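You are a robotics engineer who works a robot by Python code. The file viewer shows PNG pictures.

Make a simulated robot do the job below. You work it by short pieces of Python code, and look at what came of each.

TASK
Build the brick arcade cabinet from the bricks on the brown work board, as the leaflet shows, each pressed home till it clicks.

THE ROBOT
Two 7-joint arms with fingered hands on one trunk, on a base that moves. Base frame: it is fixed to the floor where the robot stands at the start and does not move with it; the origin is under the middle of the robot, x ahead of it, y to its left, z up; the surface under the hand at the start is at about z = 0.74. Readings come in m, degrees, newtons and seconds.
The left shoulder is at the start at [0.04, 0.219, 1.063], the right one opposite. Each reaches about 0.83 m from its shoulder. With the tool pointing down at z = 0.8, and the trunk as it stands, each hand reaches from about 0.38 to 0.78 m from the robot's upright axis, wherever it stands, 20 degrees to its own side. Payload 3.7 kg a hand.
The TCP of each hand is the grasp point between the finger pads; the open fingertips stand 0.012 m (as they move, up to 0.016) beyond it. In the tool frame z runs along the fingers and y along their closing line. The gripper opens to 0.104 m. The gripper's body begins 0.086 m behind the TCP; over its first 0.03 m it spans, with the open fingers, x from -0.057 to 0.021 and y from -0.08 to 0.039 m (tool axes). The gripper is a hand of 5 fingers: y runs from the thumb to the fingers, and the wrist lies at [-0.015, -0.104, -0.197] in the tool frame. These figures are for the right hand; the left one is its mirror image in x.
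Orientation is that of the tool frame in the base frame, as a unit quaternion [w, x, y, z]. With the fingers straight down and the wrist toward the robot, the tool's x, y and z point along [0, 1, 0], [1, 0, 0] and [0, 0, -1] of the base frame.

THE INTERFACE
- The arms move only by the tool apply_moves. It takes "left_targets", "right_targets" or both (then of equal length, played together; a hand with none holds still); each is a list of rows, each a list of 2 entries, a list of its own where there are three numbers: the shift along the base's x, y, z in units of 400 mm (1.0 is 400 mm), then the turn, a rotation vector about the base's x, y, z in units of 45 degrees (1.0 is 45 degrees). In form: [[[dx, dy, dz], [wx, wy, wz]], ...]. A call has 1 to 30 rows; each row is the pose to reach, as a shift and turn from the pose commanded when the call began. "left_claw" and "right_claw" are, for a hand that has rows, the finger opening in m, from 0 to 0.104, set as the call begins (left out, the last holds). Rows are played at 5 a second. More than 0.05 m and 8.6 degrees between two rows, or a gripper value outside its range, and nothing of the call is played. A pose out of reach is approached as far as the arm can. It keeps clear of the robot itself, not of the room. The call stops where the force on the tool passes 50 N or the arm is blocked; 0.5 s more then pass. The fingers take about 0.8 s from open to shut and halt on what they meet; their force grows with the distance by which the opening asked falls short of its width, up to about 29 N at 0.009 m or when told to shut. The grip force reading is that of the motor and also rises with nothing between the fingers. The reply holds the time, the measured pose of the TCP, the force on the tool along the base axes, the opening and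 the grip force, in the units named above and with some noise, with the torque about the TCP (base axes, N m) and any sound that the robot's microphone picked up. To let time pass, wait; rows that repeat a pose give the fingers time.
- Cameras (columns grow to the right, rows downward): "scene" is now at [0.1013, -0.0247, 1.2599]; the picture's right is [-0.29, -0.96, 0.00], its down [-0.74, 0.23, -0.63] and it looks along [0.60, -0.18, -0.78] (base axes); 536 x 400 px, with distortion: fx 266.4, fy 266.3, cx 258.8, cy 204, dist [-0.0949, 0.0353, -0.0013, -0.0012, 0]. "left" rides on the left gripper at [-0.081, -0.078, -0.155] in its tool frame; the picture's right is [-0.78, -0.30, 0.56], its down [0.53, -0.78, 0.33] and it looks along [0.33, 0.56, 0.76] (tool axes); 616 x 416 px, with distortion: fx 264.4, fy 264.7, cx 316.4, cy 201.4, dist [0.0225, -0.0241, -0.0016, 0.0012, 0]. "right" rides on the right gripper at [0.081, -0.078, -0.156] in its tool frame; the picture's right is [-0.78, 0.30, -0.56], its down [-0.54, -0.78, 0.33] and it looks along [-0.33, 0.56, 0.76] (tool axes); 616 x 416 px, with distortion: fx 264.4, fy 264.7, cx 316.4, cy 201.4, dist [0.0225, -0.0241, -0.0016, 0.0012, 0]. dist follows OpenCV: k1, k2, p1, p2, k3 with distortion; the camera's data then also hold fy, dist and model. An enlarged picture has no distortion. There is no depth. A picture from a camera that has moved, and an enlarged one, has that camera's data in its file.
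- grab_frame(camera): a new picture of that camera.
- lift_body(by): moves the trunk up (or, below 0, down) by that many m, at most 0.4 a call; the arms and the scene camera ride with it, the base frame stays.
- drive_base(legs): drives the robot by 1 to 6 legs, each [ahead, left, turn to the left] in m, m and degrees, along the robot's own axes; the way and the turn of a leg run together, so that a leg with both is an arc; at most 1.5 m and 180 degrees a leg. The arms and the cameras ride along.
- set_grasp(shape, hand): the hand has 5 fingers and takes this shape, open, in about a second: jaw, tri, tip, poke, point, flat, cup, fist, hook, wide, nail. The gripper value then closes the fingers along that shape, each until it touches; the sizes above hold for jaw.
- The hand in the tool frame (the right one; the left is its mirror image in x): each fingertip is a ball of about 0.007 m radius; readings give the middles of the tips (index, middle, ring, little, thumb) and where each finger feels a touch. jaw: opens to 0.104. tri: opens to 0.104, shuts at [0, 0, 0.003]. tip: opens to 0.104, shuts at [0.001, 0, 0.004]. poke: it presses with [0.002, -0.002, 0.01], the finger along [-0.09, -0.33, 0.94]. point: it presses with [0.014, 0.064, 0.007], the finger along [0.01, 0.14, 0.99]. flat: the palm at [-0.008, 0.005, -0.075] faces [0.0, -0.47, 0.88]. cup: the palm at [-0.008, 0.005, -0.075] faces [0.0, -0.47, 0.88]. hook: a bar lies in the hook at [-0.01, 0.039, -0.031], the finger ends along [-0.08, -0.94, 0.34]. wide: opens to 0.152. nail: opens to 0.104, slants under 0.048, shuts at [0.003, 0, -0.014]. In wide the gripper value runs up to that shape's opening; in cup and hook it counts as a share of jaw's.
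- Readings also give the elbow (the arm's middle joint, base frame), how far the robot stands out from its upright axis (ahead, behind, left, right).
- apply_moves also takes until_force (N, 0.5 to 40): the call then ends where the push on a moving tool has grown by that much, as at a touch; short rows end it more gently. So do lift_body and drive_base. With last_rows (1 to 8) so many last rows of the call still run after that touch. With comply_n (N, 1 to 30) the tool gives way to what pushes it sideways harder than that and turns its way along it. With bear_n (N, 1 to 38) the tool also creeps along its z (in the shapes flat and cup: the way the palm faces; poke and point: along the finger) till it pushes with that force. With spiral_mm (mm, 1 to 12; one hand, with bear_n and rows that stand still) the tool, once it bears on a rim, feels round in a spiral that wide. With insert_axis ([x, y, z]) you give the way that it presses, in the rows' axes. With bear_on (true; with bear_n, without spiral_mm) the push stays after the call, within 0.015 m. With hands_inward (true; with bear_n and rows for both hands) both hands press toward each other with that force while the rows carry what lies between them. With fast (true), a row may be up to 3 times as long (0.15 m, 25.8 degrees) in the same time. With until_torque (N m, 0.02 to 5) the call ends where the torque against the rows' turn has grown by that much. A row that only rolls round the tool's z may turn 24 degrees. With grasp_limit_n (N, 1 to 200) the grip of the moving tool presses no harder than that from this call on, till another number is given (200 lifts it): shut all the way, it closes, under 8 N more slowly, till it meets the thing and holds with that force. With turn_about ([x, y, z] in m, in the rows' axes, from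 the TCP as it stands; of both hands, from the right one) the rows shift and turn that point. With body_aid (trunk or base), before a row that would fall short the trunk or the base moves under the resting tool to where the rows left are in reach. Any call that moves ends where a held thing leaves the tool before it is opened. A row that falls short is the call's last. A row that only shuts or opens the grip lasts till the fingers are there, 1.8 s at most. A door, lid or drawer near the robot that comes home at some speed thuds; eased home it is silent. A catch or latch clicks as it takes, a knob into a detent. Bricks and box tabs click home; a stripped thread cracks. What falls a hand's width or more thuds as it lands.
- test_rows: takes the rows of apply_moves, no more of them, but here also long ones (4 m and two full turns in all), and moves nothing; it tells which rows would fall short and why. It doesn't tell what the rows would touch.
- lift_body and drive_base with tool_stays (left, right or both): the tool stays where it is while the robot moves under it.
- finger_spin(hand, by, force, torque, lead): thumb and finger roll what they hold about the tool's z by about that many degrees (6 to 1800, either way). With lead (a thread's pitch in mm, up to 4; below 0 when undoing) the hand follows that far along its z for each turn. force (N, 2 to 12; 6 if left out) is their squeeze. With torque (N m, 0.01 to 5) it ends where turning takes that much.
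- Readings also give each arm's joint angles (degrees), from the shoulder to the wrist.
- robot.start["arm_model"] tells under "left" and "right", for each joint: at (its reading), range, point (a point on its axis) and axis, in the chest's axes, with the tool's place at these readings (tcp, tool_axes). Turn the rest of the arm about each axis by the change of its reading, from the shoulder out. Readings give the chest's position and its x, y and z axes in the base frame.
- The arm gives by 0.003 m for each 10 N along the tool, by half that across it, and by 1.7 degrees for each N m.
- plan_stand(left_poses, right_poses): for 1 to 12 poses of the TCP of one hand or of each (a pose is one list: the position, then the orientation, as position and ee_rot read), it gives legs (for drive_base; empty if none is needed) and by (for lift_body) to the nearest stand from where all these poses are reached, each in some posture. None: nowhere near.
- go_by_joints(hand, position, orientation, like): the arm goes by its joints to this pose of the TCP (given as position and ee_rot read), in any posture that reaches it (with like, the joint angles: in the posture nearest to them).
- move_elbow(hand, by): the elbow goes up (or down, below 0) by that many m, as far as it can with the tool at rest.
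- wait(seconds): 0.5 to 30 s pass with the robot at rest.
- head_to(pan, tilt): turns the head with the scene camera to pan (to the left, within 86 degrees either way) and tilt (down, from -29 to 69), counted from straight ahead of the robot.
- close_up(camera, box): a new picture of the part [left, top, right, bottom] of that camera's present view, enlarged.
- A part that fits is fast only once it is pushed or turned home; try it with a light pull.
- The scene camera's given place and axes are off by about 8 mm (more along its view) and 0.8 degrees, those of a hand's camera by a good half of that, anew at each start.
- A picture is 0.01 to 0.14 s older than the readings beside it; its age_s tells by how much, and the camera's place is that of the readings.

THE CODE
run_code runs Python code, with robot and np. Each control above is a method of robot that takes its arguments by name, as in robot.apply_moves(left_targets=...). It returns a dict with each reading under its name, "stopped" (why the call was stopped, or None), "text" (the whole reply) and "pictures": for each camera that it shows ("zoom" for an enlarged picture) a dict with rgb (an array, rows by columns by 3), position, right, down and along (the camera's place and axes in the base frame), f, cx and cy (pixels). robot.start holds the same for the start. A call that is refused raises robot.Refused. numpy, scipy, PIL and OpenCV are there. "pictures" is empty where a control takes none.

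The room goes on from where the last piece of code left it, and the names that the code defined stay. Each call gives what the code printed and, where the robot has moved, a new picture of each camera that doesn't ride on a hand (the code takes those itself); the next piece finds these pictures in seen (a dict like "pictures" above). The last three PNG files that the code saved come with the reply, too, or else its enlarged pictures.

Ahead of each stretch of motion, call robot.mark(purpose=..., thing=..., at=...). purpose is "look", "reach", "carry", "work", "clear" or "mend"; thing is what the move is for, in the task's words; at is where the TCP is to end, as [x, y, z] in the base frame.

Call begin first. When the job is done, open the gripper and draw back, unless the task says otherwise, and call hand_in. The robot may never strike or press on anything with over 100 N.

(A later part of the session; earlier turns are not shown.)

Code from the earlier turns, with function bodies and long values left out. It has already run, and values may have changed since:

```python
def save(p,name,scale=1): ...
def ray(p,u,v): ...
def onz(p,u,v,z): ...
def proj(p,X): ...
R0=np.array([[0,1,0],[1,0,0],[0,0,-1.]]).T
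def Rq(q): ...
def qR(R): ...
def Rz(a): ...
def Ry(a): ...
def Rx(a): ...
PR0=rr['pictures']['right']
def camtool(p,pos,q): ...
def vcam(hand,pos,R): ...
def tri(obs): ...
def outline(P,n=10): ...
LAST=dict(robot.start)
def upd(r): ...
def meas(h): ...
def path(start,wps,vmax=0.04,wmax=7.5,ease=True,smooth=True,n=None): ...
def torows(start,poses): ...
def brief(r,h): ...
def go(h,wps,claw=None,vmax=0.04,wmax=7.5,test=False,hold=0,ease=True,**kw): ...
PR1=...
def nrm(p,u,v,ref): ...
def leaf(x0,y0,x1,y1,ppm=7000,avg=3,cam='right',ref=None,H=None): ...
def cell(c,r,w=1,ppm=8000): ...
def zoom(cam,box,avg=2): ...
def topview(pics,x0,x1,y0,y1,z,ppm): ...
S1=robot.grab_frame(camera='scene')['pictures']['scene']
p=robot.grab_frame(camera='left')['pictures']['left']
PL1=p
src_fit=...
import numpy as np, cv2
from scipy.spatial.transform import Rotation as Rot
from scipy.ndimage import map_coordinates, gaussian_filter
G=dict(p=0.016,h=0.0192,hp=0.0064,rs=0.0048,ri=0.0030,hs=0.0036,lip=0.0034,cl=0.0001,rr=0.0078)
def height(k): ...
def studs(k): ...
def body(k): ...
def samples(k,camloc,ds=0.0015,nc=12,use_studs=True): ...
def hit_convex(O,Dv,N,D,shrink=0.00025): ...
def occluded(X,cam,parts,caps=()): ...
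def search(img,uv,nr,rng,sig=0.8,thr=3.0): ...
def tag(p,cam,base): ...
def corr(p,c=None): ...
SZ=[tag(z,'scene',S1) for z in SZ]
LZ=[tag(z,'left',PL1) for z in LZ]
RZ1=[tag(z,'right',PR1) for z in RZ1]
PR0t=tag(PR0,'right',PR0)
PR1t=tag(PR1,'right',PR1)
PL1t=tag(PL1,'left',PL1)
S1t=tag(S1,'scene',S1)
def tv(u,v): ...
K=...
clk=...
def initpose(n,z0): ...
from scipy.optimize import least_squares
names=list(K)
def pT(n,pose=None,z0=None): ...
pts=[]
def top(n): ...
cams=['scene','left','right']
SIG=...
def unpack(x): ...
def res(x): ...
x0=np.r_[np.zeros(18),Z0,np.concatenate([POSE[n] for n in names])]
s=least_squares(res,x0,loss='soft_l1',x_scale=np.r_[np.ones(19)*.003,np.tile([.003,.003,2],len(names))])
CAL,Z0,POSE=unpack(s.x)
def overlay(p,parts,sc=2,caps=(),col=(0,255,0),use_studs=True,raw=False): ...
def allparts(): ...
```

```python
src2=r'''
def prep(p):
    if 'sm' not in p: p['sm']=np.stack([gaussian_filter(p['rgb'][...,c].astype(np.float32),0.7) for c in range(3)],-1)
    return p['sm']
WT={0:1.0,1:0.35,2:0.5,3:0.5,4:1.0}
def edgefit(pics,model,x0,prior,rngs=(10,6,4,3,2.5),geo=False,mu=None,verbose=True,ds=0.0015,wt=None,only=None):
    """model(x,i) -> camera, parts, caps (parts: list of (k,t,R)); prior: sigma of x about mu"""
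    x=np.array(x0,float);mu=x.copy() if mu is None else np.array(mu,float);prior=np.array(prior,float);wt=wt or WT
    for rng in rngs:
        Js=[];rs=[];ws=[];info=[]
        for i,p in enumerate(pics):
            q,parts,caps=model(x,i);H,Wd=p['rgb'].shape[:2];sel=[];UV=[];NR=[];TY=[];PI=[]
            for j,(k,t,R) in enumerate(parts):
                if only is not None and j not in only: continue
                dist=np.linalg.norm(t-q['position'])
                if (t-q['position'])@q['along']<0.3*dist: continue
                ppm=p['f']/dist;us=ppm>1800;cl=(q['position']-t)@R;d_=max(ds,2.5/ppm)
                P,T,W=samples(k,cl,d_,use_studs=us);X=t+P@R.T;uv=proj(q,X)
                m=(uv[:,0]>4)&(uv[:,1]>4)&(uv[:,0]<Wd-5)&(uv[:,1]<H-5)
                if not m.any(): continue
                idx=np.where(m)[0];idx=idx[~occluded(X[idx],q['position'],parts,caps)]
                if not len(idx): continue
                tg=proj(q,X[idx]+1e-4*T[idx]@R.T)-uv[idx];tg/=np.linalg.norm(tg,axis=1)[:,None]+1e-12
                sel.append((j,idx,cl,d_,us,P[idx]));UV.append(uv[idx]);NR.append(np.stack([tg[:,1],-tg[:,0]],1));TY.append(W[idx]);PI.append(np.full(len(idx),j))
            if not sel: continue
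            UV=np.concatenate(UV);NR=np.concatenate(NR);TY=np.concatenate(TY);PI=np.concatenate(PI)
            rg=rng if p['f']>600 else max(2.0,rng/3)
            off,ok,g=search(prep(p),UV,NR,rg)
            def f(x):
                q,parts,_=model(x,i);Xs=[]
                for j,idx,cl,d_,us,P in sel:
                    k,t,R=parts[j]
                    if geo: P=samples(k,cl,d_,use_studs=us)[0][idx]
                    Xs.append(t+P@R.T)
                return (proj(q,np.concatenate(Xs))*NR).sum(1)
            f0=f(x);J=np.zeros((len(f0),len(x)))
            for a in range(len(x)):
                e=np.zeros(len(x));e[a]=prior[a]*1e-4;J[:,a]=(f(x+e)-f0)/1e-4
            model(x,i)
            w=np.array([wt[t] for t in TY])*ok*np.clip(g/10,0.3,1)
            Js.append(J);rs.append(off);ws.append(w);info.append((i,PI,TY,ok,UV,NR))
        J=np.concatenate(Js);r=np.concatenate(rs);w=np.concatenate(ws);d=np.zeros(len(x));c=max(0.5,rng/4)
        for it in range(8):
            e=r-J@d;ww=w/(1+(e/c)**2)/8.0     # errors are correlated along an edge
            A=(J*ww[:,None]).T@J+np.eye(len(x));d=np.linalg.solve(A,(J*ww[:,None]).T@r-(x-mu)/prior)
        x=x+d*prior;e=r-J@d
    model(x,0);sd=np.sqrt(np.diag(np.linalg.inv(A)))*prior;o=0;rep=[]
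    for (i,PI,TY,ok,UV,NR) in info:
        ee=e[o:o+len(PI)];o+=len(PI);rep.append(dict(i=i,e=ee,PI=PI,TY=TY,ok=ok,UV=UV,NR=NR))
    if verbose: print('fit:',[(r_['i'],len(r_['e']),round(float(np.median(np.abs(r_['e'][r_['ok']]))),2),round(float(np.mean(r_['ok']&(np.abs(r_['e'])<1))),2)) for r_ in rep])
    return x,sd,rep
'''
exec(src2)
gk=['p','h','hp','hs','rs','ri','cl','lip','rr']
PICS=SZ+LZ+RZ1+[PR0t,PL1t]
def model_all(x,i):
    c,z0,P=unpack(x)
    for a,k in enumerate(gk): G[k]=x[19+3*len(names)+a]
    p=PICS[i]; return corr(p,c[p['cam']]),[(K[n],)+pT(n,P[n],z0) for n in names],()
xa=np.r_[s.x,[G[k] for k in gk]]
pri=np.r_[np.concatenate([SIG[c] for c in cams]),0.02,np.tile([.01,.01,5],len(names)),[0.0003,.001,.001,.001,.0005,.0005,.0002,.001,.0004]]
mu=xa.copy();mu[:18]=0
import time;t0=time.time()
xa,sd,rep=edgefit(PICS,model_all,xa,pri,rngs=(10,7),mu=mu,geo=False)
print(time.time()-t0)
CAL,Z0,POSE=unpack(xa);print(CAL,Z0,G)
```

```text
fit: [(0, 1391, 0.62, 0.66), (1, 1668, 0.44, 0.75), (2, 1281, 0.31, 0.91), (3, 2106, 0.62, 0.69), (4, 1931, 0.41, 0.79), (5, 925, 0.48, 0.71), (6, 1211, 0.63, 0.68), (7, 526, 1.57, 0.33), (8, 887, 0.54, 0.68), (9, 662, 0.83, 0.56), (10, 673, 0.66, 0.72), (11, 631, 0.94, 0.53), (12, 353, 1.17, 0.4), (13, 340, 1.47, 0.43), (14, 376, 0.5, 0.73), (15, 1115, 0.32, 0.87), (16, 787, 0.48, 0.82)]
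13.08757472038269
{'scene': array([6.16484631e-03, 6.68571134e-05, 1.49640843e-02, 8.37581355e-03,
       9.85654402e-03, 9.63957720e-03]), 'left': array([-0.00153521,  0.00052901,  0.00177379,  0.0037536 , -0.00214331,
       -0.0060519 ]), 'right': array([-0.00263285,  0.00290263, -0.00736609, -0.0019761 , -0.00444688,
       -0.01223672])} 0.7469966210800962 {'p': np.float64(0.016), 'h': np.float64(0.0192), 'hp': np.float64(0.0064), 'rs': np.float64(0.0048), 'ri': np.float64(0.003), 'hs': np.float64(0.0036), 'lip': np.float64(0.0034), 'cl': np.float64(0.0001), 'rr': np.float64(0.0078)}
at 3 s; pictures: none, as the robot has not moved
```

```python
t0=time.time()
xa,sd,rep=edgefit(PICS,model_all,xa,pri,rngs=(6,4,3,3,2.5),mu=mu,geo=True)
print(time.time()-t0)
CAL,Z0,POSE=unpack(xa);print({k:np.round(v,4) for k,v in CAL.items()},Z0,{k:round(float(v)*1000,2) for k,v in G.items()}); print(np.round(sd[:19],4),sd[-9:])
for n in names: print(n,np.round(POSE[n],4))
save(np.vstack([np.hstack([overlay(z,allparts(),1) for z in (LZ[0],LZ[1])]),np.hstack([overlay(z,allparts(),1) for z in (LZ[4],RZ1[0])])]),'a.png')
save(np.vstack([np.hstack([overlay(z,allparts(),1) for z in (SZ[0],SZ[1])]),np.hstack([overlay(z,allparts(),1) for z in (SZ[3],SZ[4])])]),'b.png')
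```

```text
fit: [(0, 1376, 0.19, 0.9), (1, 1625, 0.21, 0.92), (2, 1261, 0.2, 0.96), (3, 2093, 0.21, 0.95), (4, 1917, 0.15, 0.97), (5, 909, 0.29, 0.91), (6, 1195, 0.2, 0.9), (7, 522, 0.43, 0.79), (8, 885, 0.17, 0.91), (9, 654, 0.24, 0.9), (10, 666, 0.13, 0.97), (11, 602, 0.39, 0.74), (12, 351, 0.23, 0.94), (13, 327, 0.45, 0.83), (14, 373, 0.24, 0.96), (15, 1094, 0.31, 0.87), (16, 764, 0.41, 0.86)]
191.96382212638855
{'scene': array([ 0.0061, -0.0046,  0.0144,  0.0041,  0.0102,  0.0098]), 'left': array([-0.0012, -0.0016,  0.0001,  0.0012, -0.0013, -0.0036]), 'right': array([-0.0016,  0.0027, -0.008 , -0.0017, -0.0059, -0.0108])} 0.7509770465184655 {'p': 15.95, 'h': 18.87, 'hp': 6.18, 'rs': 4.56, 'ri': 2.91, 'hs': 4.14, 'lip': 2.99, 'cl': 0.28, 'rr': 7.67}
[0.0016 0.0022 0.0014 0.0008 0.0015 0.0018 0.002  0.0017 0.0012 0.0016
 0.0014 0.0018 0.0013 0.002  0.0016 0.002  0.0029 0.0025 0.0032] [7.59488825e-05 1.35526676e-04 1.36532559e-04 6.08811352e-05
 3.67015325e-05 3.01910571e-05 2.52148114e-05 3.05511078e-04
 7.88516821e-05]
base [  0.5459  -0.1913 -82.4951]
pA [  0.6089  -0.3523 -37.0903]
pB [ 6.588000e-01 -7.020000e-02 -1.429129e+02]
pC [  0.7756   0.1096 -60.8049]
bA [ 0.6416  0.128  -5.327 ]
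bB [  0.8167  -0.1528 -67.5445]
y4 [ 0.8169 -0.3512 -4.8992]
b2 [ 5.98900e-01  4.07000e-02 -5.50515e+01]
y2 [   0.7449   -0.1882 -110.9176]
g2 [ 8.23200e-01  2.77000e-02 -9.98051e+01]
w1 [ 7.11400e-01  4.72000e-02 -1.06131e+02]
ws [ 7.46400e-01 -4.01000e-02 -1.45178e+02]
ps [ 0.6637 -0.2275 72.5598]
p45 [ 4.82200e-01  5.61000e-02 -6.04452e+01]
p44 [  0.504   -0.3564 -53.323 ]
rT1 [  0.6681  -0.1353 -88.6475]
rT2 [  0.7353  -0.3014 -82.8923]
oT [  0.8141  -0.2416 -76.0213]
rR [ 0.4424 -0.0185 -0.    ]
gR [0.6489 0.168  0.    ]
at 3 s; pictures: a.png, b.png
```

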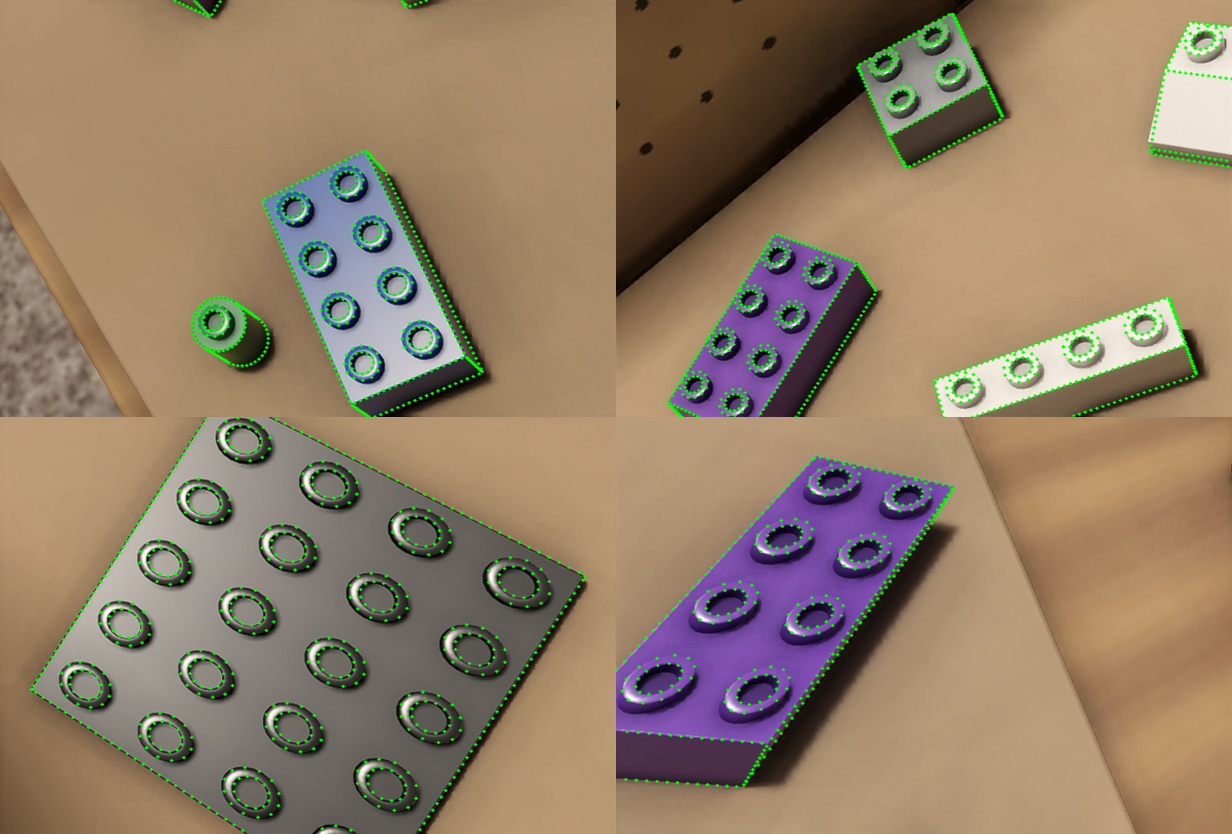

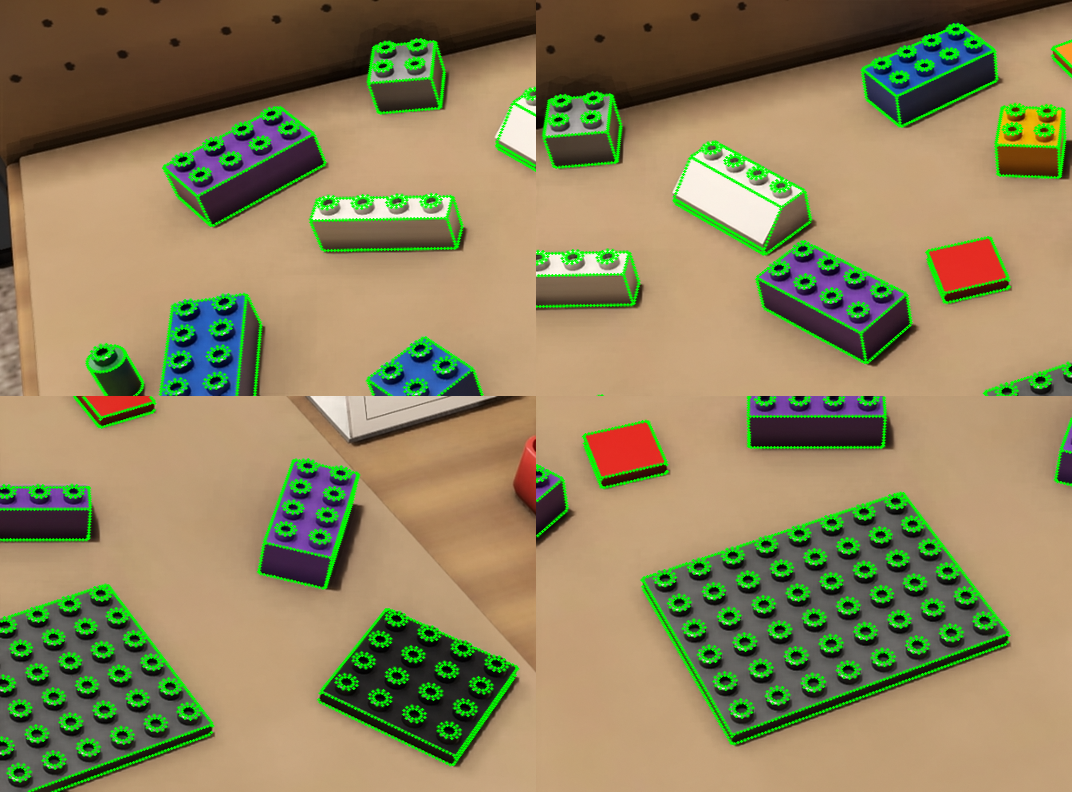

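```python
G.update(p=0.016,h=0.0190,hp=0.0062,rs=0.00458,ri=0.00292,hs=0.00415,cl=0.00028,lip=0.003,rr=0.0077)
A1=tag(zoom('scene',[270,20,370,150]),'scene',S1); save(A1,'a.png',2)
A2=tag(zoom('scene',[20,0,330,170]),'scene',S1); save(A2,'b.png',2)
A3=tag(zoom('left',[190,0,560,200]),'left',PL1); save(A3,'c.png',2)
```

```text
at 3 s; pictures: a.png, b.png, c.png
```

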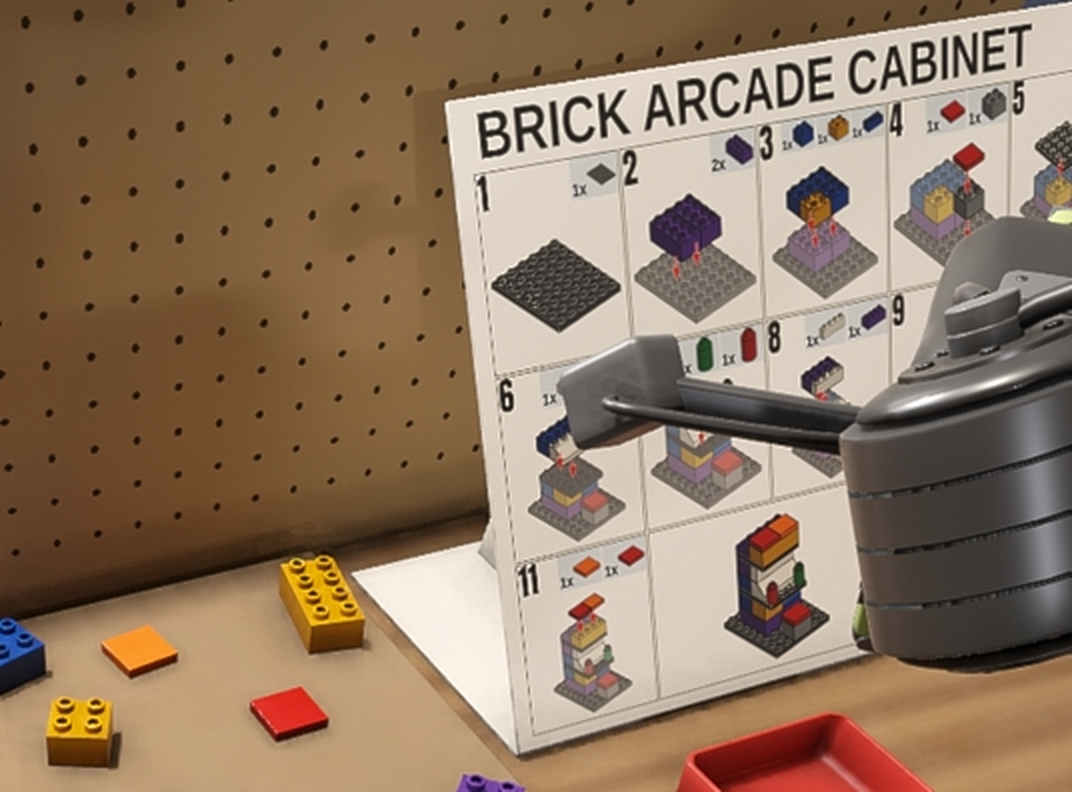

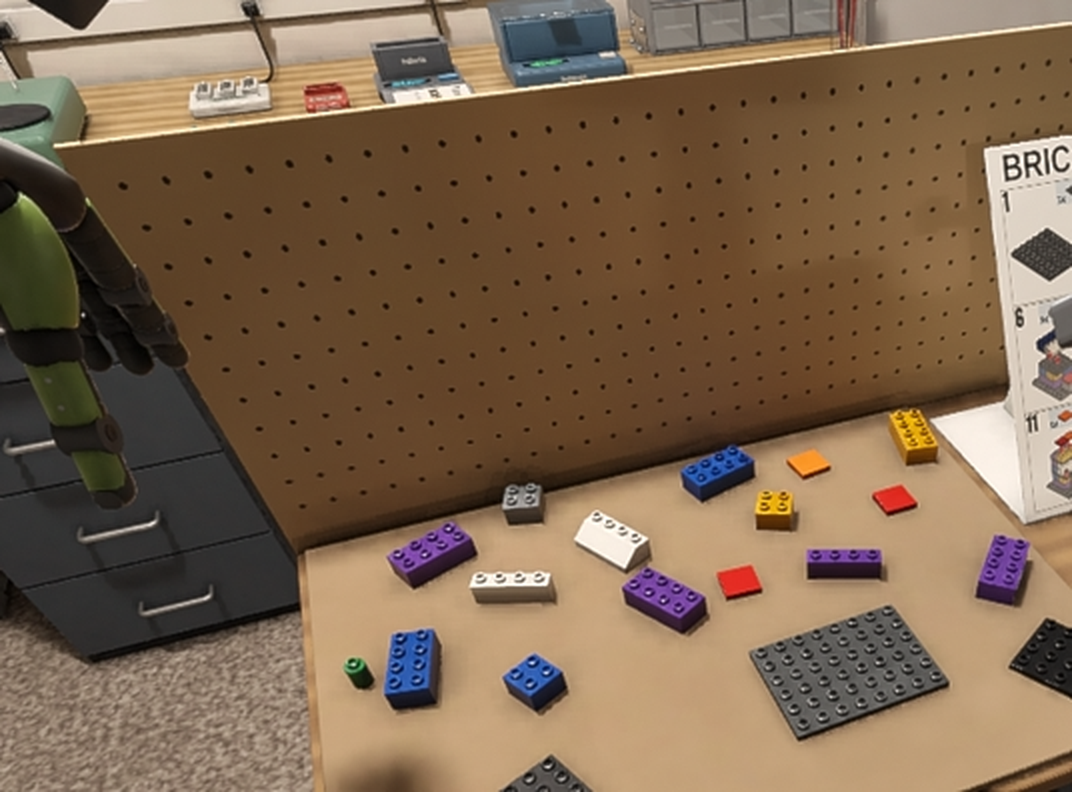

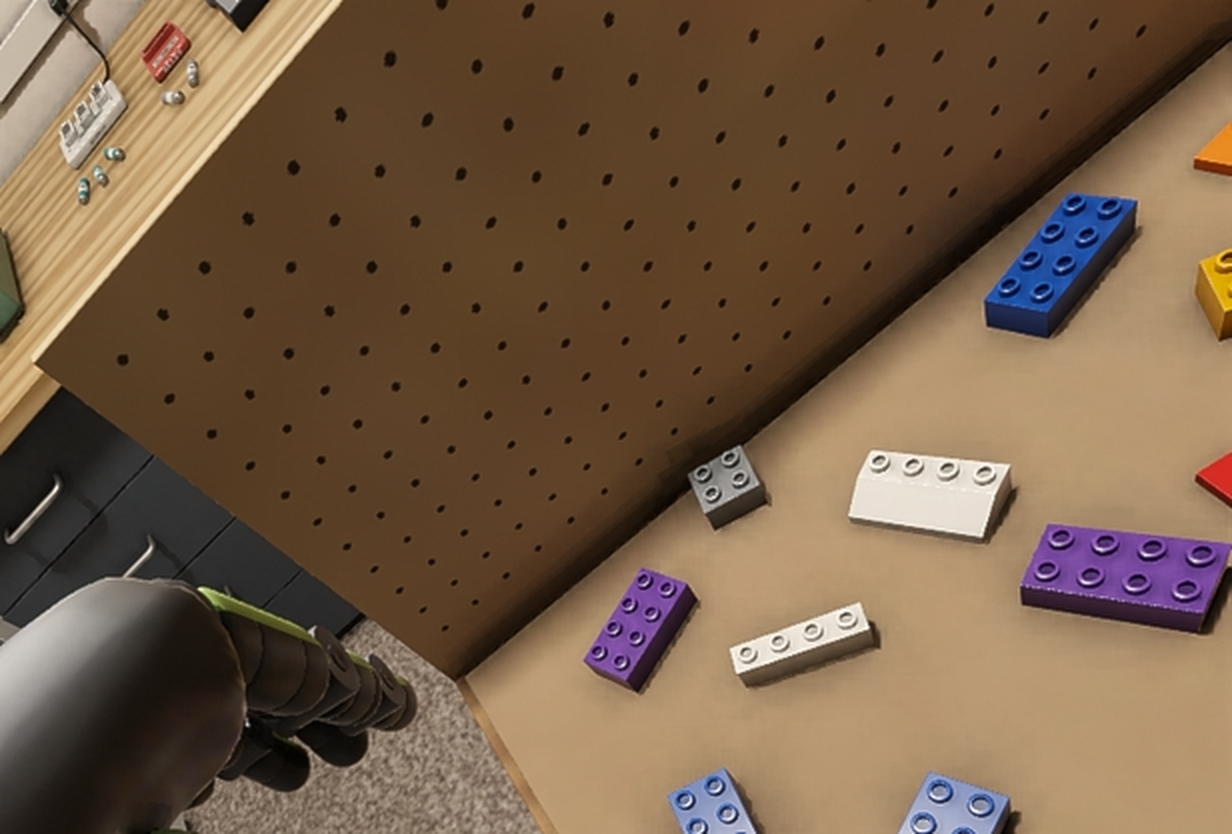

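```python
a1,a2,a3=corr(A1),corr(A2),corr(A3);r0,r1=corr(PR0t),corr(PR1t)
print('peg top left',tri([(a2,57/2,148/2),(a3,37/2,362/2)]))
print('peg hole TL',tri([(a2,123/2,186/2),(a3,123/2,359/2)]))
print('peg hole BL',tri([(a2,302/2,506/2),(a3,445/2,628/2)]))
print('board far left',onz(a3,466/2,679/2,Z0),onz(a2,306/2,550/2,Z0),'far mid',onz(a3,1200/2,65/2,Z0))
zt=tri([(a2,57/2,148/2),(a3,37/2,362/2)])[2]
print('peg top right',onz(a2,1060/2,30/2,zt),onz(r0,1207/2,345/2,zt))
print('leaf TL',tri([(a1,445/2,102/2),(r0,949/2,180/2)]))
print('leaf BL',tri([(a1,517/2,754/2),(r1,141/2,580/2)]))
print('foot corner',tri([(a1,351/2,572/2),(r1,38/2,345/2)]))
s1=corr(S1t);print('table front',onz(s1,113,292,0.745),onz(s1,365,203,0.751),onz(s1,478,161,0.74))
AM=robot.start['arm_model']
def fk(h,q,allp=False):
    m=AM[h];R=np.eye(3);t=np.zeros(3);pts=[];ax=[]
    for i in range(7):
        p=np.array(m['point'][i]);a=np.array(m['axis'][i]);a=a/np.linalg.norm(a)
        pts.append(R@p+t);ax.append(R@a)
        Ri=Rot.from_rotvec(a*np.radians(q[i]-m['at'][i])).as_matrix()
        t=t+R@(p-Ri@p);R=R@Ri
    P=R@np.array(m['tcp'])+t;Rt=R@np.array(m['tool_axes']).T
    return (P,Rt,np.array(pts),np.array(ax)) if allp else (P,Rt)
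P,Rt,pp,_=fk('right',LAST['right_joint angles'],True);ch=np.array(LAST['chest position'])
print(P+ch,meas('right')[0],np.round(Rt.T@meas('right')[1],3)); print(np.linalg.norm(pp[3]-pp[1]),np.linalg.norm(pp[5]-pp[3]),Rt.T@(pp[5]-P))
```

```text
peg top left [0.83527322 0.22809059 1.06144825]
peg hole TL [0.84388624 0.2075216  1.03552528]
peg hole BL [0.84189304 0.20745766 0.78663042]
board far left [0.82709929 0.21963574 0.75097705] [0.82919114 0.21931358 0.75097705] far mid [ 0.87688346 -0.26386139  0.75097705]
peg top right [ 0.89309596 -0.48391924  1.06144825] [ 0.93433912 -0.80361977  1.06144825]
leaf TL [ 0.81297359 -0.38991446  1.00909241]
leaf BL [ 0.67999838 -0.41237133  0.74179971]
foot corner [ 0.86764749 -0.39222871  0.74384778]
table front [0.37904593 0.182723   0.745     ] [ 0.42503077 -0.41200149  0.751     ] [ 0.4677654  -0.85333619  0.74      ]
[ 0.52744301 -0.45923226  0.97460131] [ 0.528  -0.4578  0.9727] [[ 1.     0.002  0.   ]
 [-0.002  1.    -0.004]
 [-0.     0.004  1.   ]]
0.3178182404438866 0.29343206482818923 [-0.01495918 -0.10440977 -0.19730216]
at 3 s; pictures: none, as the robot has not moved
```

```python
def ik(h,pos,R,q0,chest,it=60):
    rg=np.array(AM[h]['range']);q=np.array(q0,float);pos=np.array(pos)-chest
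    for k in range(it):
        P,Rt,pp,ax=fk(h,q,True)
        e=np.r_[pos-P,0.3*Rot.from_matrix(R@Rt.T).as_rotvec()]
        J=np.vstack([np.cross(ax,P-pp).T,0.3*ax.T])
        Ji=J.T@np.linalg.inv(J@J.T+1e-4*np.eye(6))
        lo=q-rg[:,0];hi=rg[:,1]-q;g=(np.exp(-lo/12)-np.exp(-hi/12))*0.3
        dq=np.degrees(Ji@e+(np.eye(7)-Ji@J)@g*(k<it-8));dq*=min(1,15/np.abs(dq).max())
        q=np.clip(q+dq,rg[:,0],rg[:,1])
    P,Rt,pp,ax=fk(h,q,True)
    return q,np.linalg.norm(pos-P),np.degrees(Rot.from_matrix(R@Rt.T).magnitude()),np.minimum(q-rg[:,0],rg[:,1]-q).min(),pp[3]+chest
def RT(yaw,roll=0,pitch=0): return Rz(yaw)@Rx(roll)@Ry(pitch)@R0
QS={h:np.array(robot.start[h+'_joint angles']) for h in('left','right')}
B=POSE['base'][:2]
tasks=[('left','pC',29),('left','pC',-61),('right','pB',37),('right','y2',-21),('right','y2',69),('left','b2',-55),('left','bA',-5),('left','g2',-10),('left','rT1',1),('left','p45',30),('right','bB',22),('right','ws',35),('left','ws',35),('left','rR',-20),('left','gR',0),('left','w1',-16),('right','pA',-37),('right','p44',37),('right','ps',72.6),('right','y4',-5),('right','rT2',7),('right','oT',14),
 ('left','base',7.5),('left','base',-82.5),('right','base',7.5),('right','base',97.5),('right','base',-82.5)]
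for off in ([0.12,-0.07,0],[0.14,-0.09,0.0]):
    ch=np.array([0.003,-0.001,1.062])+off;print(off)
    for h,n,yaw in tasks:
        out=[]
        for z in ((0.77,) if n!='base' else (0.77,0.93)):
            q,ep,er,mg,el=ik(h,[*POSE[n][:2],z],RT(yaw),QS[h],ch);out.append(f"err {ep*1000:.0f} {er:.0f} margin {mg:.0f} q {np.round(q).astype(int)} elz {el[2]:.2f}")
        print(h,n,yaw,' | '.join(out))
```

```text
[0.12, -0.07, 0]
left pC 29 err 0 0 margin 34 q [ 68  22 -68  67  31 -81  72] elz 0.96
left pC -61 err 0 0 margin 37 q [ 69  21 -53  39  85 -69 -55] elz 0.97
right pB 37 err 156 17 margin 0 q [-66 147  52  97  62 -29  64] elz 1.16
right y2 -21 err 175 19 margin 0 q [-66 147  50  85  65 -56 103] elz 1.16
right y2 69 err 178 17 margin 0 q [-66 147  46  62 162 -39 -70] elz 1.16
left b2 -55 err 0 0 margin 39 q [ 51  42 -56 105  66 -65  -3] elz 0.92
left bA -5 err 0 0 margin 36 q [ 52  47 -59 108  39 -74  49] elz 0.93
left g2 -10 err 0 0 margin 34 q [ 70  11 -63  46  47 -58  24] elz 0.97
left rT1 1 err 0 0 margin 28 q [ 72   5 -84  80  36 -82  77] elz 0.97
left p45 30 err 0 0 margin 10 q [  97   27 -120  134   52  -96  142] elz 1.09
right bB 22 err 236 23 margin 0 q [-66 147  46  65 100 -23  32] elz 1.16
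right ws 35 err 252 25 margin 0 q [-66 147  53  80  80 -26  47] elz 1.16
left ws 35 err 0 0 margin 25 q [ 75   2 -83  58  37 -88  92] elz 0.99
left rR -20 err 0 0 margin 3 q [ 64  36 -91 141  27 -91  82] elz 0.95
left gR 0 err 0 0 margin 37 q [ 50  51 -56 107  40 -73  49] elz 0.93
left w1 -16 err 0 0 margin 47 q [ 60  31 -62  88  43 -68  35] elz 0.93
right pA -37 err 0 0 margin 3 q [-63 141  33 114  54 -61 124] elz 1.17
right p44 37 err 0 0 margin 19 q [-39 111   8 125  69 -18  22] elz 1.14
right ps 72.6 err 69 7 margin 0 q [-66 147  40  80 160 -33 -73] elz 1.16
right y4 -5 err 140 13 margin 0 q [-66 147  34  60 102 -25  44] elz 1.16
right rT2 7 err 41 4 margin 0 q [-66 147  34  83  75 -22  63] elz 1.16
right oT 14 err 179 17 margin 0 q [-66 147  41  64 105 -22  29] elz 1.16
left base 7.5 err 0 0 margin 17 q [  85   -6 -103   93   49  -91  111] elz 1.03 | err 0 0 margin 17 q [ 115   -6 -101   95   79  -86  108] elz 1.19
left base -82.5 err 0 0 margin 34 q [ 64  11 -75  90  70 -62 -10] elz 0.93 | err 0 0 margin 33 q [ 85  10 -72  91  88 -70  -3] elz 1.04
right base 7.5 err 16 2 margin 0 q [-66 147  42 127  38 -55 112] elz 1.16 | err 0 0 margin 8 q [-49 139  58 129  73 -61  85] elz 1.22
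right base 97.5 err 24 3 margin 0 q [-66 144  40 100 154 -35 -83] elz 1.16 | err 0 0 margin 9 q [-57 137  56 101 145 -56 -63] elz 1.19
right base -82.5 err 134 22 margin 0 q [-66 147  56 107  90 -92 172] elz 1.16 | err 77 15 margin 0 q [ -66  147   74  105   99 -113  162] elz 1.17
[0.14, -0.09, 0.0]
left pC 29 err 0 0 margin 32 q [ 67  27 -69  75  32 -83  73] elz 0.95
left pC -61 err 0 0 margin 45 q [ 66  28 -52  50  85 -70 -51] elz 0.96
right pB 37 err 165 18 margin 0 q [-66 147  53 101  57 -32  71] elz 1.16
right y2 -21 err 176 20 margin 0 q [-66 147  52  89  63 -59 108] elz 1.16
right y2 69 err 162 16 margin 0 q [-66 147  46  68 158 -35 -65] elz 1.16
left b2 -55 err 0 0 margin 34 q [ 48  47 -54 110  67 -64  -4] elz 0.92
left bA -5 err 0 0 margin 31 q [ 48  52 -56 113  40 -73  49] elz 0.93
left g2 -10 err 0 0 margin 41 q [ 67  18 -62  57  45 -61  27] elz 0.95
left rT1 1 err 0 0 margin 31 q [ 72   9 -86  88  36 -84  81] elz 0.97
left p45 30 err 0 0 margin 5 q [  96   31 -121  139   49  -98  144] elz 1.08
right bB 22 err 228 22 margin 0 q [-66 147  48  71  89 -25  43] elz 1.16
right ws 35 err 254 26 margin 0 q [-66 147  54  84  72 -28  57] elz 1.16
left ws 35 err 0 0 margin 25 q [ 76   8 -86  68  40 -90  96] elz 0.99
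left rR -20 err 15 2 margin 0 q [ 61  40 -90 144  25 -93  81] elz 0.94
left gR 0 err 0 0 margin 33 q [ 47  56 -53 111  41 -72  49] elz 0.94
left w1 -16 err 0 0 margin 46 q [ 57  36 -61  94  43 -69  35] elz 0.93
right pA -37 err 0 0 margin 3 q [-63 142  34 118  54 -65 129] elz 1.17
right p44 37 err 0 0 margin 14 q [-39 110   8 130  55 -21  35] elz 1.14
right ps 72.6 err 56 6 margin 0 q [-66 147  41  86 155 -29 -67] elz 1.16
right y4 -5 err 116 11 margin 0 q [-66 147  36  67  90 -26  57] elz 1.16
right rT2 7 err 31 3 margin 0 q [-66 147  36  89  66 -26  73] elz 1.16
right oT 14 err 164 16 margin 0 q [-66 147  42  70  93 -24  43] elz 1.16
left base 7.5 err 0 0 margin 19 q [  88   -4 -106  100   51  -91  117] elz 1.04 | err 0 0 margin 20 q [ 118   -3 -102  102   80  -85  113] elz 1.21
left base -82.5 err 0 0 margin 38 q [ 62  15 -74  97  68 -64  -7] elz 0.92 | err 0 0 margin 37 q [ 84  14 -71  98  87 -71   0] elz 1.04
right base 7.5 err 39 5 margin 0 q [-66 147  45 131  38 -60 115] elz 1.16 | err 0 0 margin 5 q [-50 142  62 132  73 -64  91] elz 1.22
right base 97.5 err 20 3 margin 0 q [-66 145  41 105 150 -30 -78] elz 1.16 | err 0 0 margin 10 q [-56 137  57 106 144 -52 -58] elz 1.19
right base -82.5 err 140 20 margin 0 q [-66 147  58 110  91 -93 172] elz 1.17 | err 86 17 margin 0 q [ -66  147   75  107  103 -112  168] elz 1.17
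at 3 s; pictures: none, as the robot has not moved
```

```python
QG=np.array([65,25,-65,80,45,-75,40.])
for off in ([0.10,-0.07,0],[0.11,-0.07,0.04]):
    ch=np.array([0.003,-0.001,1.062])+off;print(off)
    for h,n,yaw in tasks:
        out=[]
        for z in ((0.77,) if n!='base' else (0.77,0.93)):
            q,ep,er,mg,el=ik(h,[*POSE[n][:2],z],RT(yaw),QG,ch);out.append(f"err {ep*1000:.0f} {er:.0f} mg {mg:.0f} q {np.round(q).astype(int)} el {np.round(el,2)}")
        print(h,n,yaw,' | '.join(out))
```

```text
[0.1, -0.07, 0]
left pC 29 err 0 0 mg 38 q [ 71  19 -71  60  34 -77  70] el [0.43 0.23 0.97]
left pC -61 err 0 0 mg 18 q [ 76  14 -58  20  92 -68 -65] el [0.45 0.21 1.  ]
right pB 37 err 0 0 mg 44 q [ 66  21 -72  85  52 -62  25] el [ 0.42 -0.39  0.94]
right y2 -21 err 0 0 mg 36 q [ 70  18 -74  69  35 -79  72] el [ 0.43 -0.37  0.97]
right y2 69 err 0 0 mg 37 q [ 72  17 -62  39  93 -68 -57] el [ 0.44 -0.36  0.98]
left b2 -55 err 0 0 mg 44 q [ 60  43 -67 100  71 -58  -4] el [0.36 0.35 0.95]
left bA -5 err 0 0 mg 40 q [ 59  47 -66 104  42 -70  50] el [0.34 0.37 0.95]
left g2 -10 err 0 0 mg 29 q [ 75   6 -68  33  54 -52  18] el [0.45 0.16 0.99]
left rT1 1 err 0 0 mg 26 q [ 73   3 -84  74  37 -79  74] el [0.45 0.15 0.97]
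left p45 30 err 0 0 mg 13 q [  96   28 -118  131   51  -95  138] el [0.43 0.28 1.08]
right bB 22 err 0 0 mg 29 q [ 75   6 -67  31  63 -51   1] el [ 0.45 -0.3   0.99]
right ws 35 err 0 0 mg 29 q [ 72   6 -73  52  61 -54  11] el [ 0.45 -0.3   0.97]
left ws 35 err 0 0 mg 22 q [ 76  -1 -81  49  36 -85  87] el [0.45 0.12 0.99]
left rR -20 err 0 0 mg 6 q [ 65  37 -89 138  29 -88  79] el [0.38 0.32 0.95]
left gR 0 err 0 0 mg 42 q [ 58  50 -64 102  43 -69  51] el [0.33 0.38 0.95]
left w1 -16 err 0 0 mg 51 q [ 65  30 -68  82  47 -64  35] el [0.4  0.29 0.95]
right pA -37 err 0 0 mg 26 q [ 67  53 -78 109  38 -89  93] el [ 0.33 -0.53  0.98]
right p44 37 err 0 0 mg 23 q [ 43  81 -59 121  74 -43   4] el [ 0.2  -0.6   1.02]
right ps 72.6 err 0 0 mg 49 q [ 65  37 -64  72  94 -66 -47] el [ 0.39 -0.46  0.96]
right y4 -5 err 0 0 mg 41 q [ 71  25 -62  43  50 -55  23] el [ 0.42 -0.41  0.97]
right rT2 7 err 0 0 mg 54 q [ 63  38 -63  77  50 -61  30] el [ 0.38 -0.47  0.95]
right oT 14 err 0 0 mg 40 q [ 72  18 -64  42  59 -53   8] el [ 0.44 -0.37  0.98]
left base 7.5 err 0 0 mg 18 q [  82   -5 -100   89   46  -91  106] el [0.45 0.1  1.02] | err 0 0 mg 17 q [ 113   -6 -101   91   77  -86  105] el [0.43 0.1  1.18]
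left base -82.5 err 0 0 mg 33 q [ 68  10 -78  85  76 -59 -13] el [0.44 0.19 0.95] | err 0 0 mg 33 q [ 87  10 -74  86  91 -68  -7] el [0.46 0.18 1.05]
right base 7.5 err 0 0 mg 21 q [ 60  44 -76 123  34 -81  69] el [ 0.35 -0.5   0.95] | err 0 0 mg 19 q [ 98  46 -85 125  65 -84  73] el [ 0.37 -0.5   1.1 ]
right base 97.5 err 0 0 mg 45 q [ 62  43 -68  95 100 -70 -55] el [ 0.36 -0.49  0.96] | err 0 0 mg 34 q [ 83  44 -69  96 113 -81 -45] el [ 0.38 -0.5   1.04]
right base -82.5 err 0 0 mg 8 q [ 101   11 -122   96   88  -95  164] el [ 0.45 -0.34  1.11] | err 0 0 mg 20 q [ 129   10 -126   98  110  -95  152] el [ 0.4  -0.33  1.25]
[0.11, -0.07, 0.04]
left pC 29 err 0 0 mg 40 q [ 66  19 -70  60  30 -75  72] el [0.43 0.24 0.99]
left pC -61 err 0 0 mg 22 q [ 71  15 -58  24  92 -65 -66] el [0.45 0.22 1.01]
right pB 37 err 0 0 mg 44 q [ 61  21 -73  85  48 -59  26] el [ 0.42 -0.39  0.96]
right y2 -21 err 0 0 mg 38 q [ 65  18 -74  69  30 -77  74] el [ 0.43 -0.37  0.98]
right y2 69 err 0 0 mg 38 q [ 68  18 -63  40  92 -64 -58] el [ 0.44 -0.37  1.  ]
left b2 -55 err 0 0 mg 44 q [ 56  44 -69 100  68 -54  -4] el [0.36 0.35 0.97]
left bA -5 err 0 0 mg 41 q [ 53  47 -66 103  37 -66  52] el [0.34 0.37 0.97]
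left g2 -10 err 0 0 mg 30 q [ 70   7 -68  35  51 -49  20] el [0.45 0.17 1.  ]
left rT1 1 err 0 0 mg 26 q [ 67   3 -83  74  31 -78  75] el [0.45 0.15 0.98]
left p45 30 err 0 0 mg 15 q [  86   29 -117  129   43  -98  138] el [0.44 0.29 1.07]
right bB 22 err 0 0 mg 30 q [ 71   7 -68  33  61 -47   3] el [ 0.45 -0.31  1.  ]
right ws 35 err 0 0 mg 29 q [ 68   6 -74  53  58 -51  12] el [ 0.45 -0.3   0.99]
left ws 35 err 0 0 mg 22 q [ 71  -1 -80  50  32 -83  89] el [0.45 0.12 1.  ]
left rR -20 err 0 0 mg 8 q [ 52  37 -86 136  19 -88  74] el [0.36 0.32 0.94]
left gR 0 err 0 0 mg 42 q [ 52  50 -65 102  38 -65  53] el [0.33 0.38 0.98]
left w1 -16 err 0 0 mg 53 q [ 60  30 -69  82  43 -60  36] el [0.4  0.29 0.97]
right pA -37 err 0 0 mg 27 q [ 57  52 -74 108  31 -88  93] el [ 0.33 -0.53  0.99]
right p44 37 err 0 0 mg 24 q [ 39  80 -63 120  68 -37   6] el [ 0.2  -0.6   1.05]
right ps 72.6 err 0 0 mg 52 q [ 60  37 -65  73  93 -63 -49] el [ 0.39 -0.47  0.98]
right y4 -5 err 0 0 mg 42 q [ 67  26 -62  44  49 -52  25] el [ 0.42 -0.41  1.  ]
right rT2 7 err 0 0 mg 58 q [ 59  39 -64  77  47 -57  32] el [ 0.38 -0.47  0.98]
right oT 14 err 0 0 mg 41 q [ 68  18 -65  44  57 -50  10] el [ 0.44 -0.37  0.99]
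left base 7.5 err 0 0 mg 18 q [ 73  -5 -98  88  37 -93 105] el [0.45 0.1  1.01] | err 0 0 mg 17 q [ 107   -6 -102   94   71  -87  109] el [0.45 0.1  1.19]
left base -82.5 err 0 0 mg 33 q [ 64  10 -80  84  72 -56 -14] el [0.44 0.19 0.97] | err 0 0 mg 34 q [ 82  11 -75  90  85 -66  -6] el [0.46 0.19 1.06]
right base 7.5 err 0 0 mg 22 q [ 52  44 -75 122  27 -79  69] el [ 0.35 -0.5   0.96] | err 0 0 mg 16 q [ 90  47 -84 128  58 -84  75] el [ 0.38 -0.51  1.1 ]
right base 97.5 err 0 0 mg 48 q [ 58  43 -69  94  98 -67 -57] el [ 0.36 -0.49  0.98] | err 0 0 mg 37 q [ 77  46 -67 100 109 -78 -45] el [ 0.38 -0.5   1.06]
right base -82.5 err 0 0 mg 5 q [  92   13 -118   96   80  -98  167] el [ 0.46 -0.34  1.1 ] | err 0 0 mg 14 q [ 124   10 -127  101  107  -93  158] el [ 0.42 -0.33  1.27]
at 3 s; pictures: none, as the robot has not moved
```

```python
robot.mark(purpose='reach',thing='purple 2x4 brick',at=[0.776,0.110,0.765])
r=upd(robot.drive_base(legs=[[0.10,-0.07,0]])); print(r['text'])
r=upd(robot.set_grasp(shape='tri',hand='left')); print(r['text'])
```

```text
clock: 4.9
left_position: [0.6563, 0.0916, 1.0312]
left_ee_rot: [-0.001, 0.706, 0.708, 0.0]
left_force: [-0.2, -0.2, 0.4]
left_wrist_torque: [0.01, 0.01, 0.01]
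left_grip_width: 0.1036
left_gripper_force: 0.1
left_shape: jaw
left_fingertips: [[-0.0063, 0.0582, 0.0025], [0.0118, 0.0593, 0.0039], [0.0283, 0.0598, -0.0001], [0.0429, 0.0571, -0.0192], [0.0003, -0.0583, 0.0021]]
left_joint angles: [82.5, 28.9, -45.6, 94.5, 51.6, -107.7, 44.0]
left_elbow: [0.4224, 0.2928, 1.041]
right_position: [0.631, -0.5256, 0.9723]
right_ee_rot: [0.301, 0.872, 0.365, 0.125]
right_force: [-0.8, 0.0, -0.1]
right_wrist_torque: [0.0, 0.03, 0.01]
right_grip_width: 0.1038
right_gripper_force: 0.1
right_shape: jaw
right_fingertips: [[0.006, 0.058, 0.0031], [-0.0108, 0.0595, 0.0037], [-0.0279, 0.0595, -0.0002], [-0.043, 0.0572, -0.02], [-0.0003, -0.0589, 0.002]]
right_joint angles: [-34.2, 126.2, 18.1, 118.4, 28.9, -77.8, 119.4]
right_elbow: [0.2708, -0.5399, 1.2131]
trunk travel left (down, up): [-0.3, 0.171]
robot x, y, heading: [0.1024, -0.0722, 0.1]
stands out: [0.631, 0.398, 0.438, 0.552]
chest position: [0.103, -0.0712, 1.0629]
chest axes: [[1.0, 0.004, -0.0018], [-0.004, 1.0, 0.0009], [0.0018, -0.0009, 1.0]]
head pan, tilt: [-17.0, 50.8]
clock: 5.8
left_position: [0.6564, 0.0916, 1.0311]
left_ee_rot: [-0.001, 0.706, 0.708, 0.0]
left_force: [0.6, 0.4, 0.7]
left_wrist_torque: [0.01, -0.03, 0.01]
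left_grip_width: 0.102
left_gripper_force: 0.1
left_shape: tri
left_fingertips: [[-0.0079, 0.0579, 0.003], [0.0093, 0.0589, 0.0042], [0.0252, -0.0083, -0.0513], [0.0362, -0.0083, -0.0563], [0.0003, -0.0583, 0.0021]]
left_joint angles: [82.5, 28.9, -45.6, 94.5, 51.6, -107.7, 44.0]
left_elbow: [0.4224, 0.2928, 1.041]
right_position: [0.6311, -0.5256, 0.9721]
right_ee_rot: [0.3, 0.872, 0.365, 0.124]
right_force: [0.5, -0.3, 0.1]
right_wrist_torque: [-0.01, 0.02, 0.04]
right_grip_width: 0.1038
right_gripper_force: 0.0
right_shape: jaw
right_fingertips: [[0.006, 0.058, 0.0031], [-0.0108, 0.0595, 0.0037], [-0.0279, 0.0595, -0.0002], [-0.043, 0.0572, -0.02], [-0.0003, -0.0589, 0.002]]
right_joint angles: [-34.2, 126.2, 18.1, 118.3, 29.0, -77.7, 119.4]
right_elbow: [0.2675, -0.539, 1.2102]
trunk travel left (down, up): [-0.3, 0.171]
robot x, y, heading: [0.1023, -0.0722, 0.1]
stands out: [0.631, 0.398, 0.437, 0.552]
chest position: [0.1029, -0.0711, 1.0629]
chest axes: [[1.0, 0.004, -0.0018], [-0.004, 1.0, 0.0009], [0.0018, -0.0009, 1.0]]
head pan, tilt: [-16.9, 50.8]
at 6 s; pictures: scene
```

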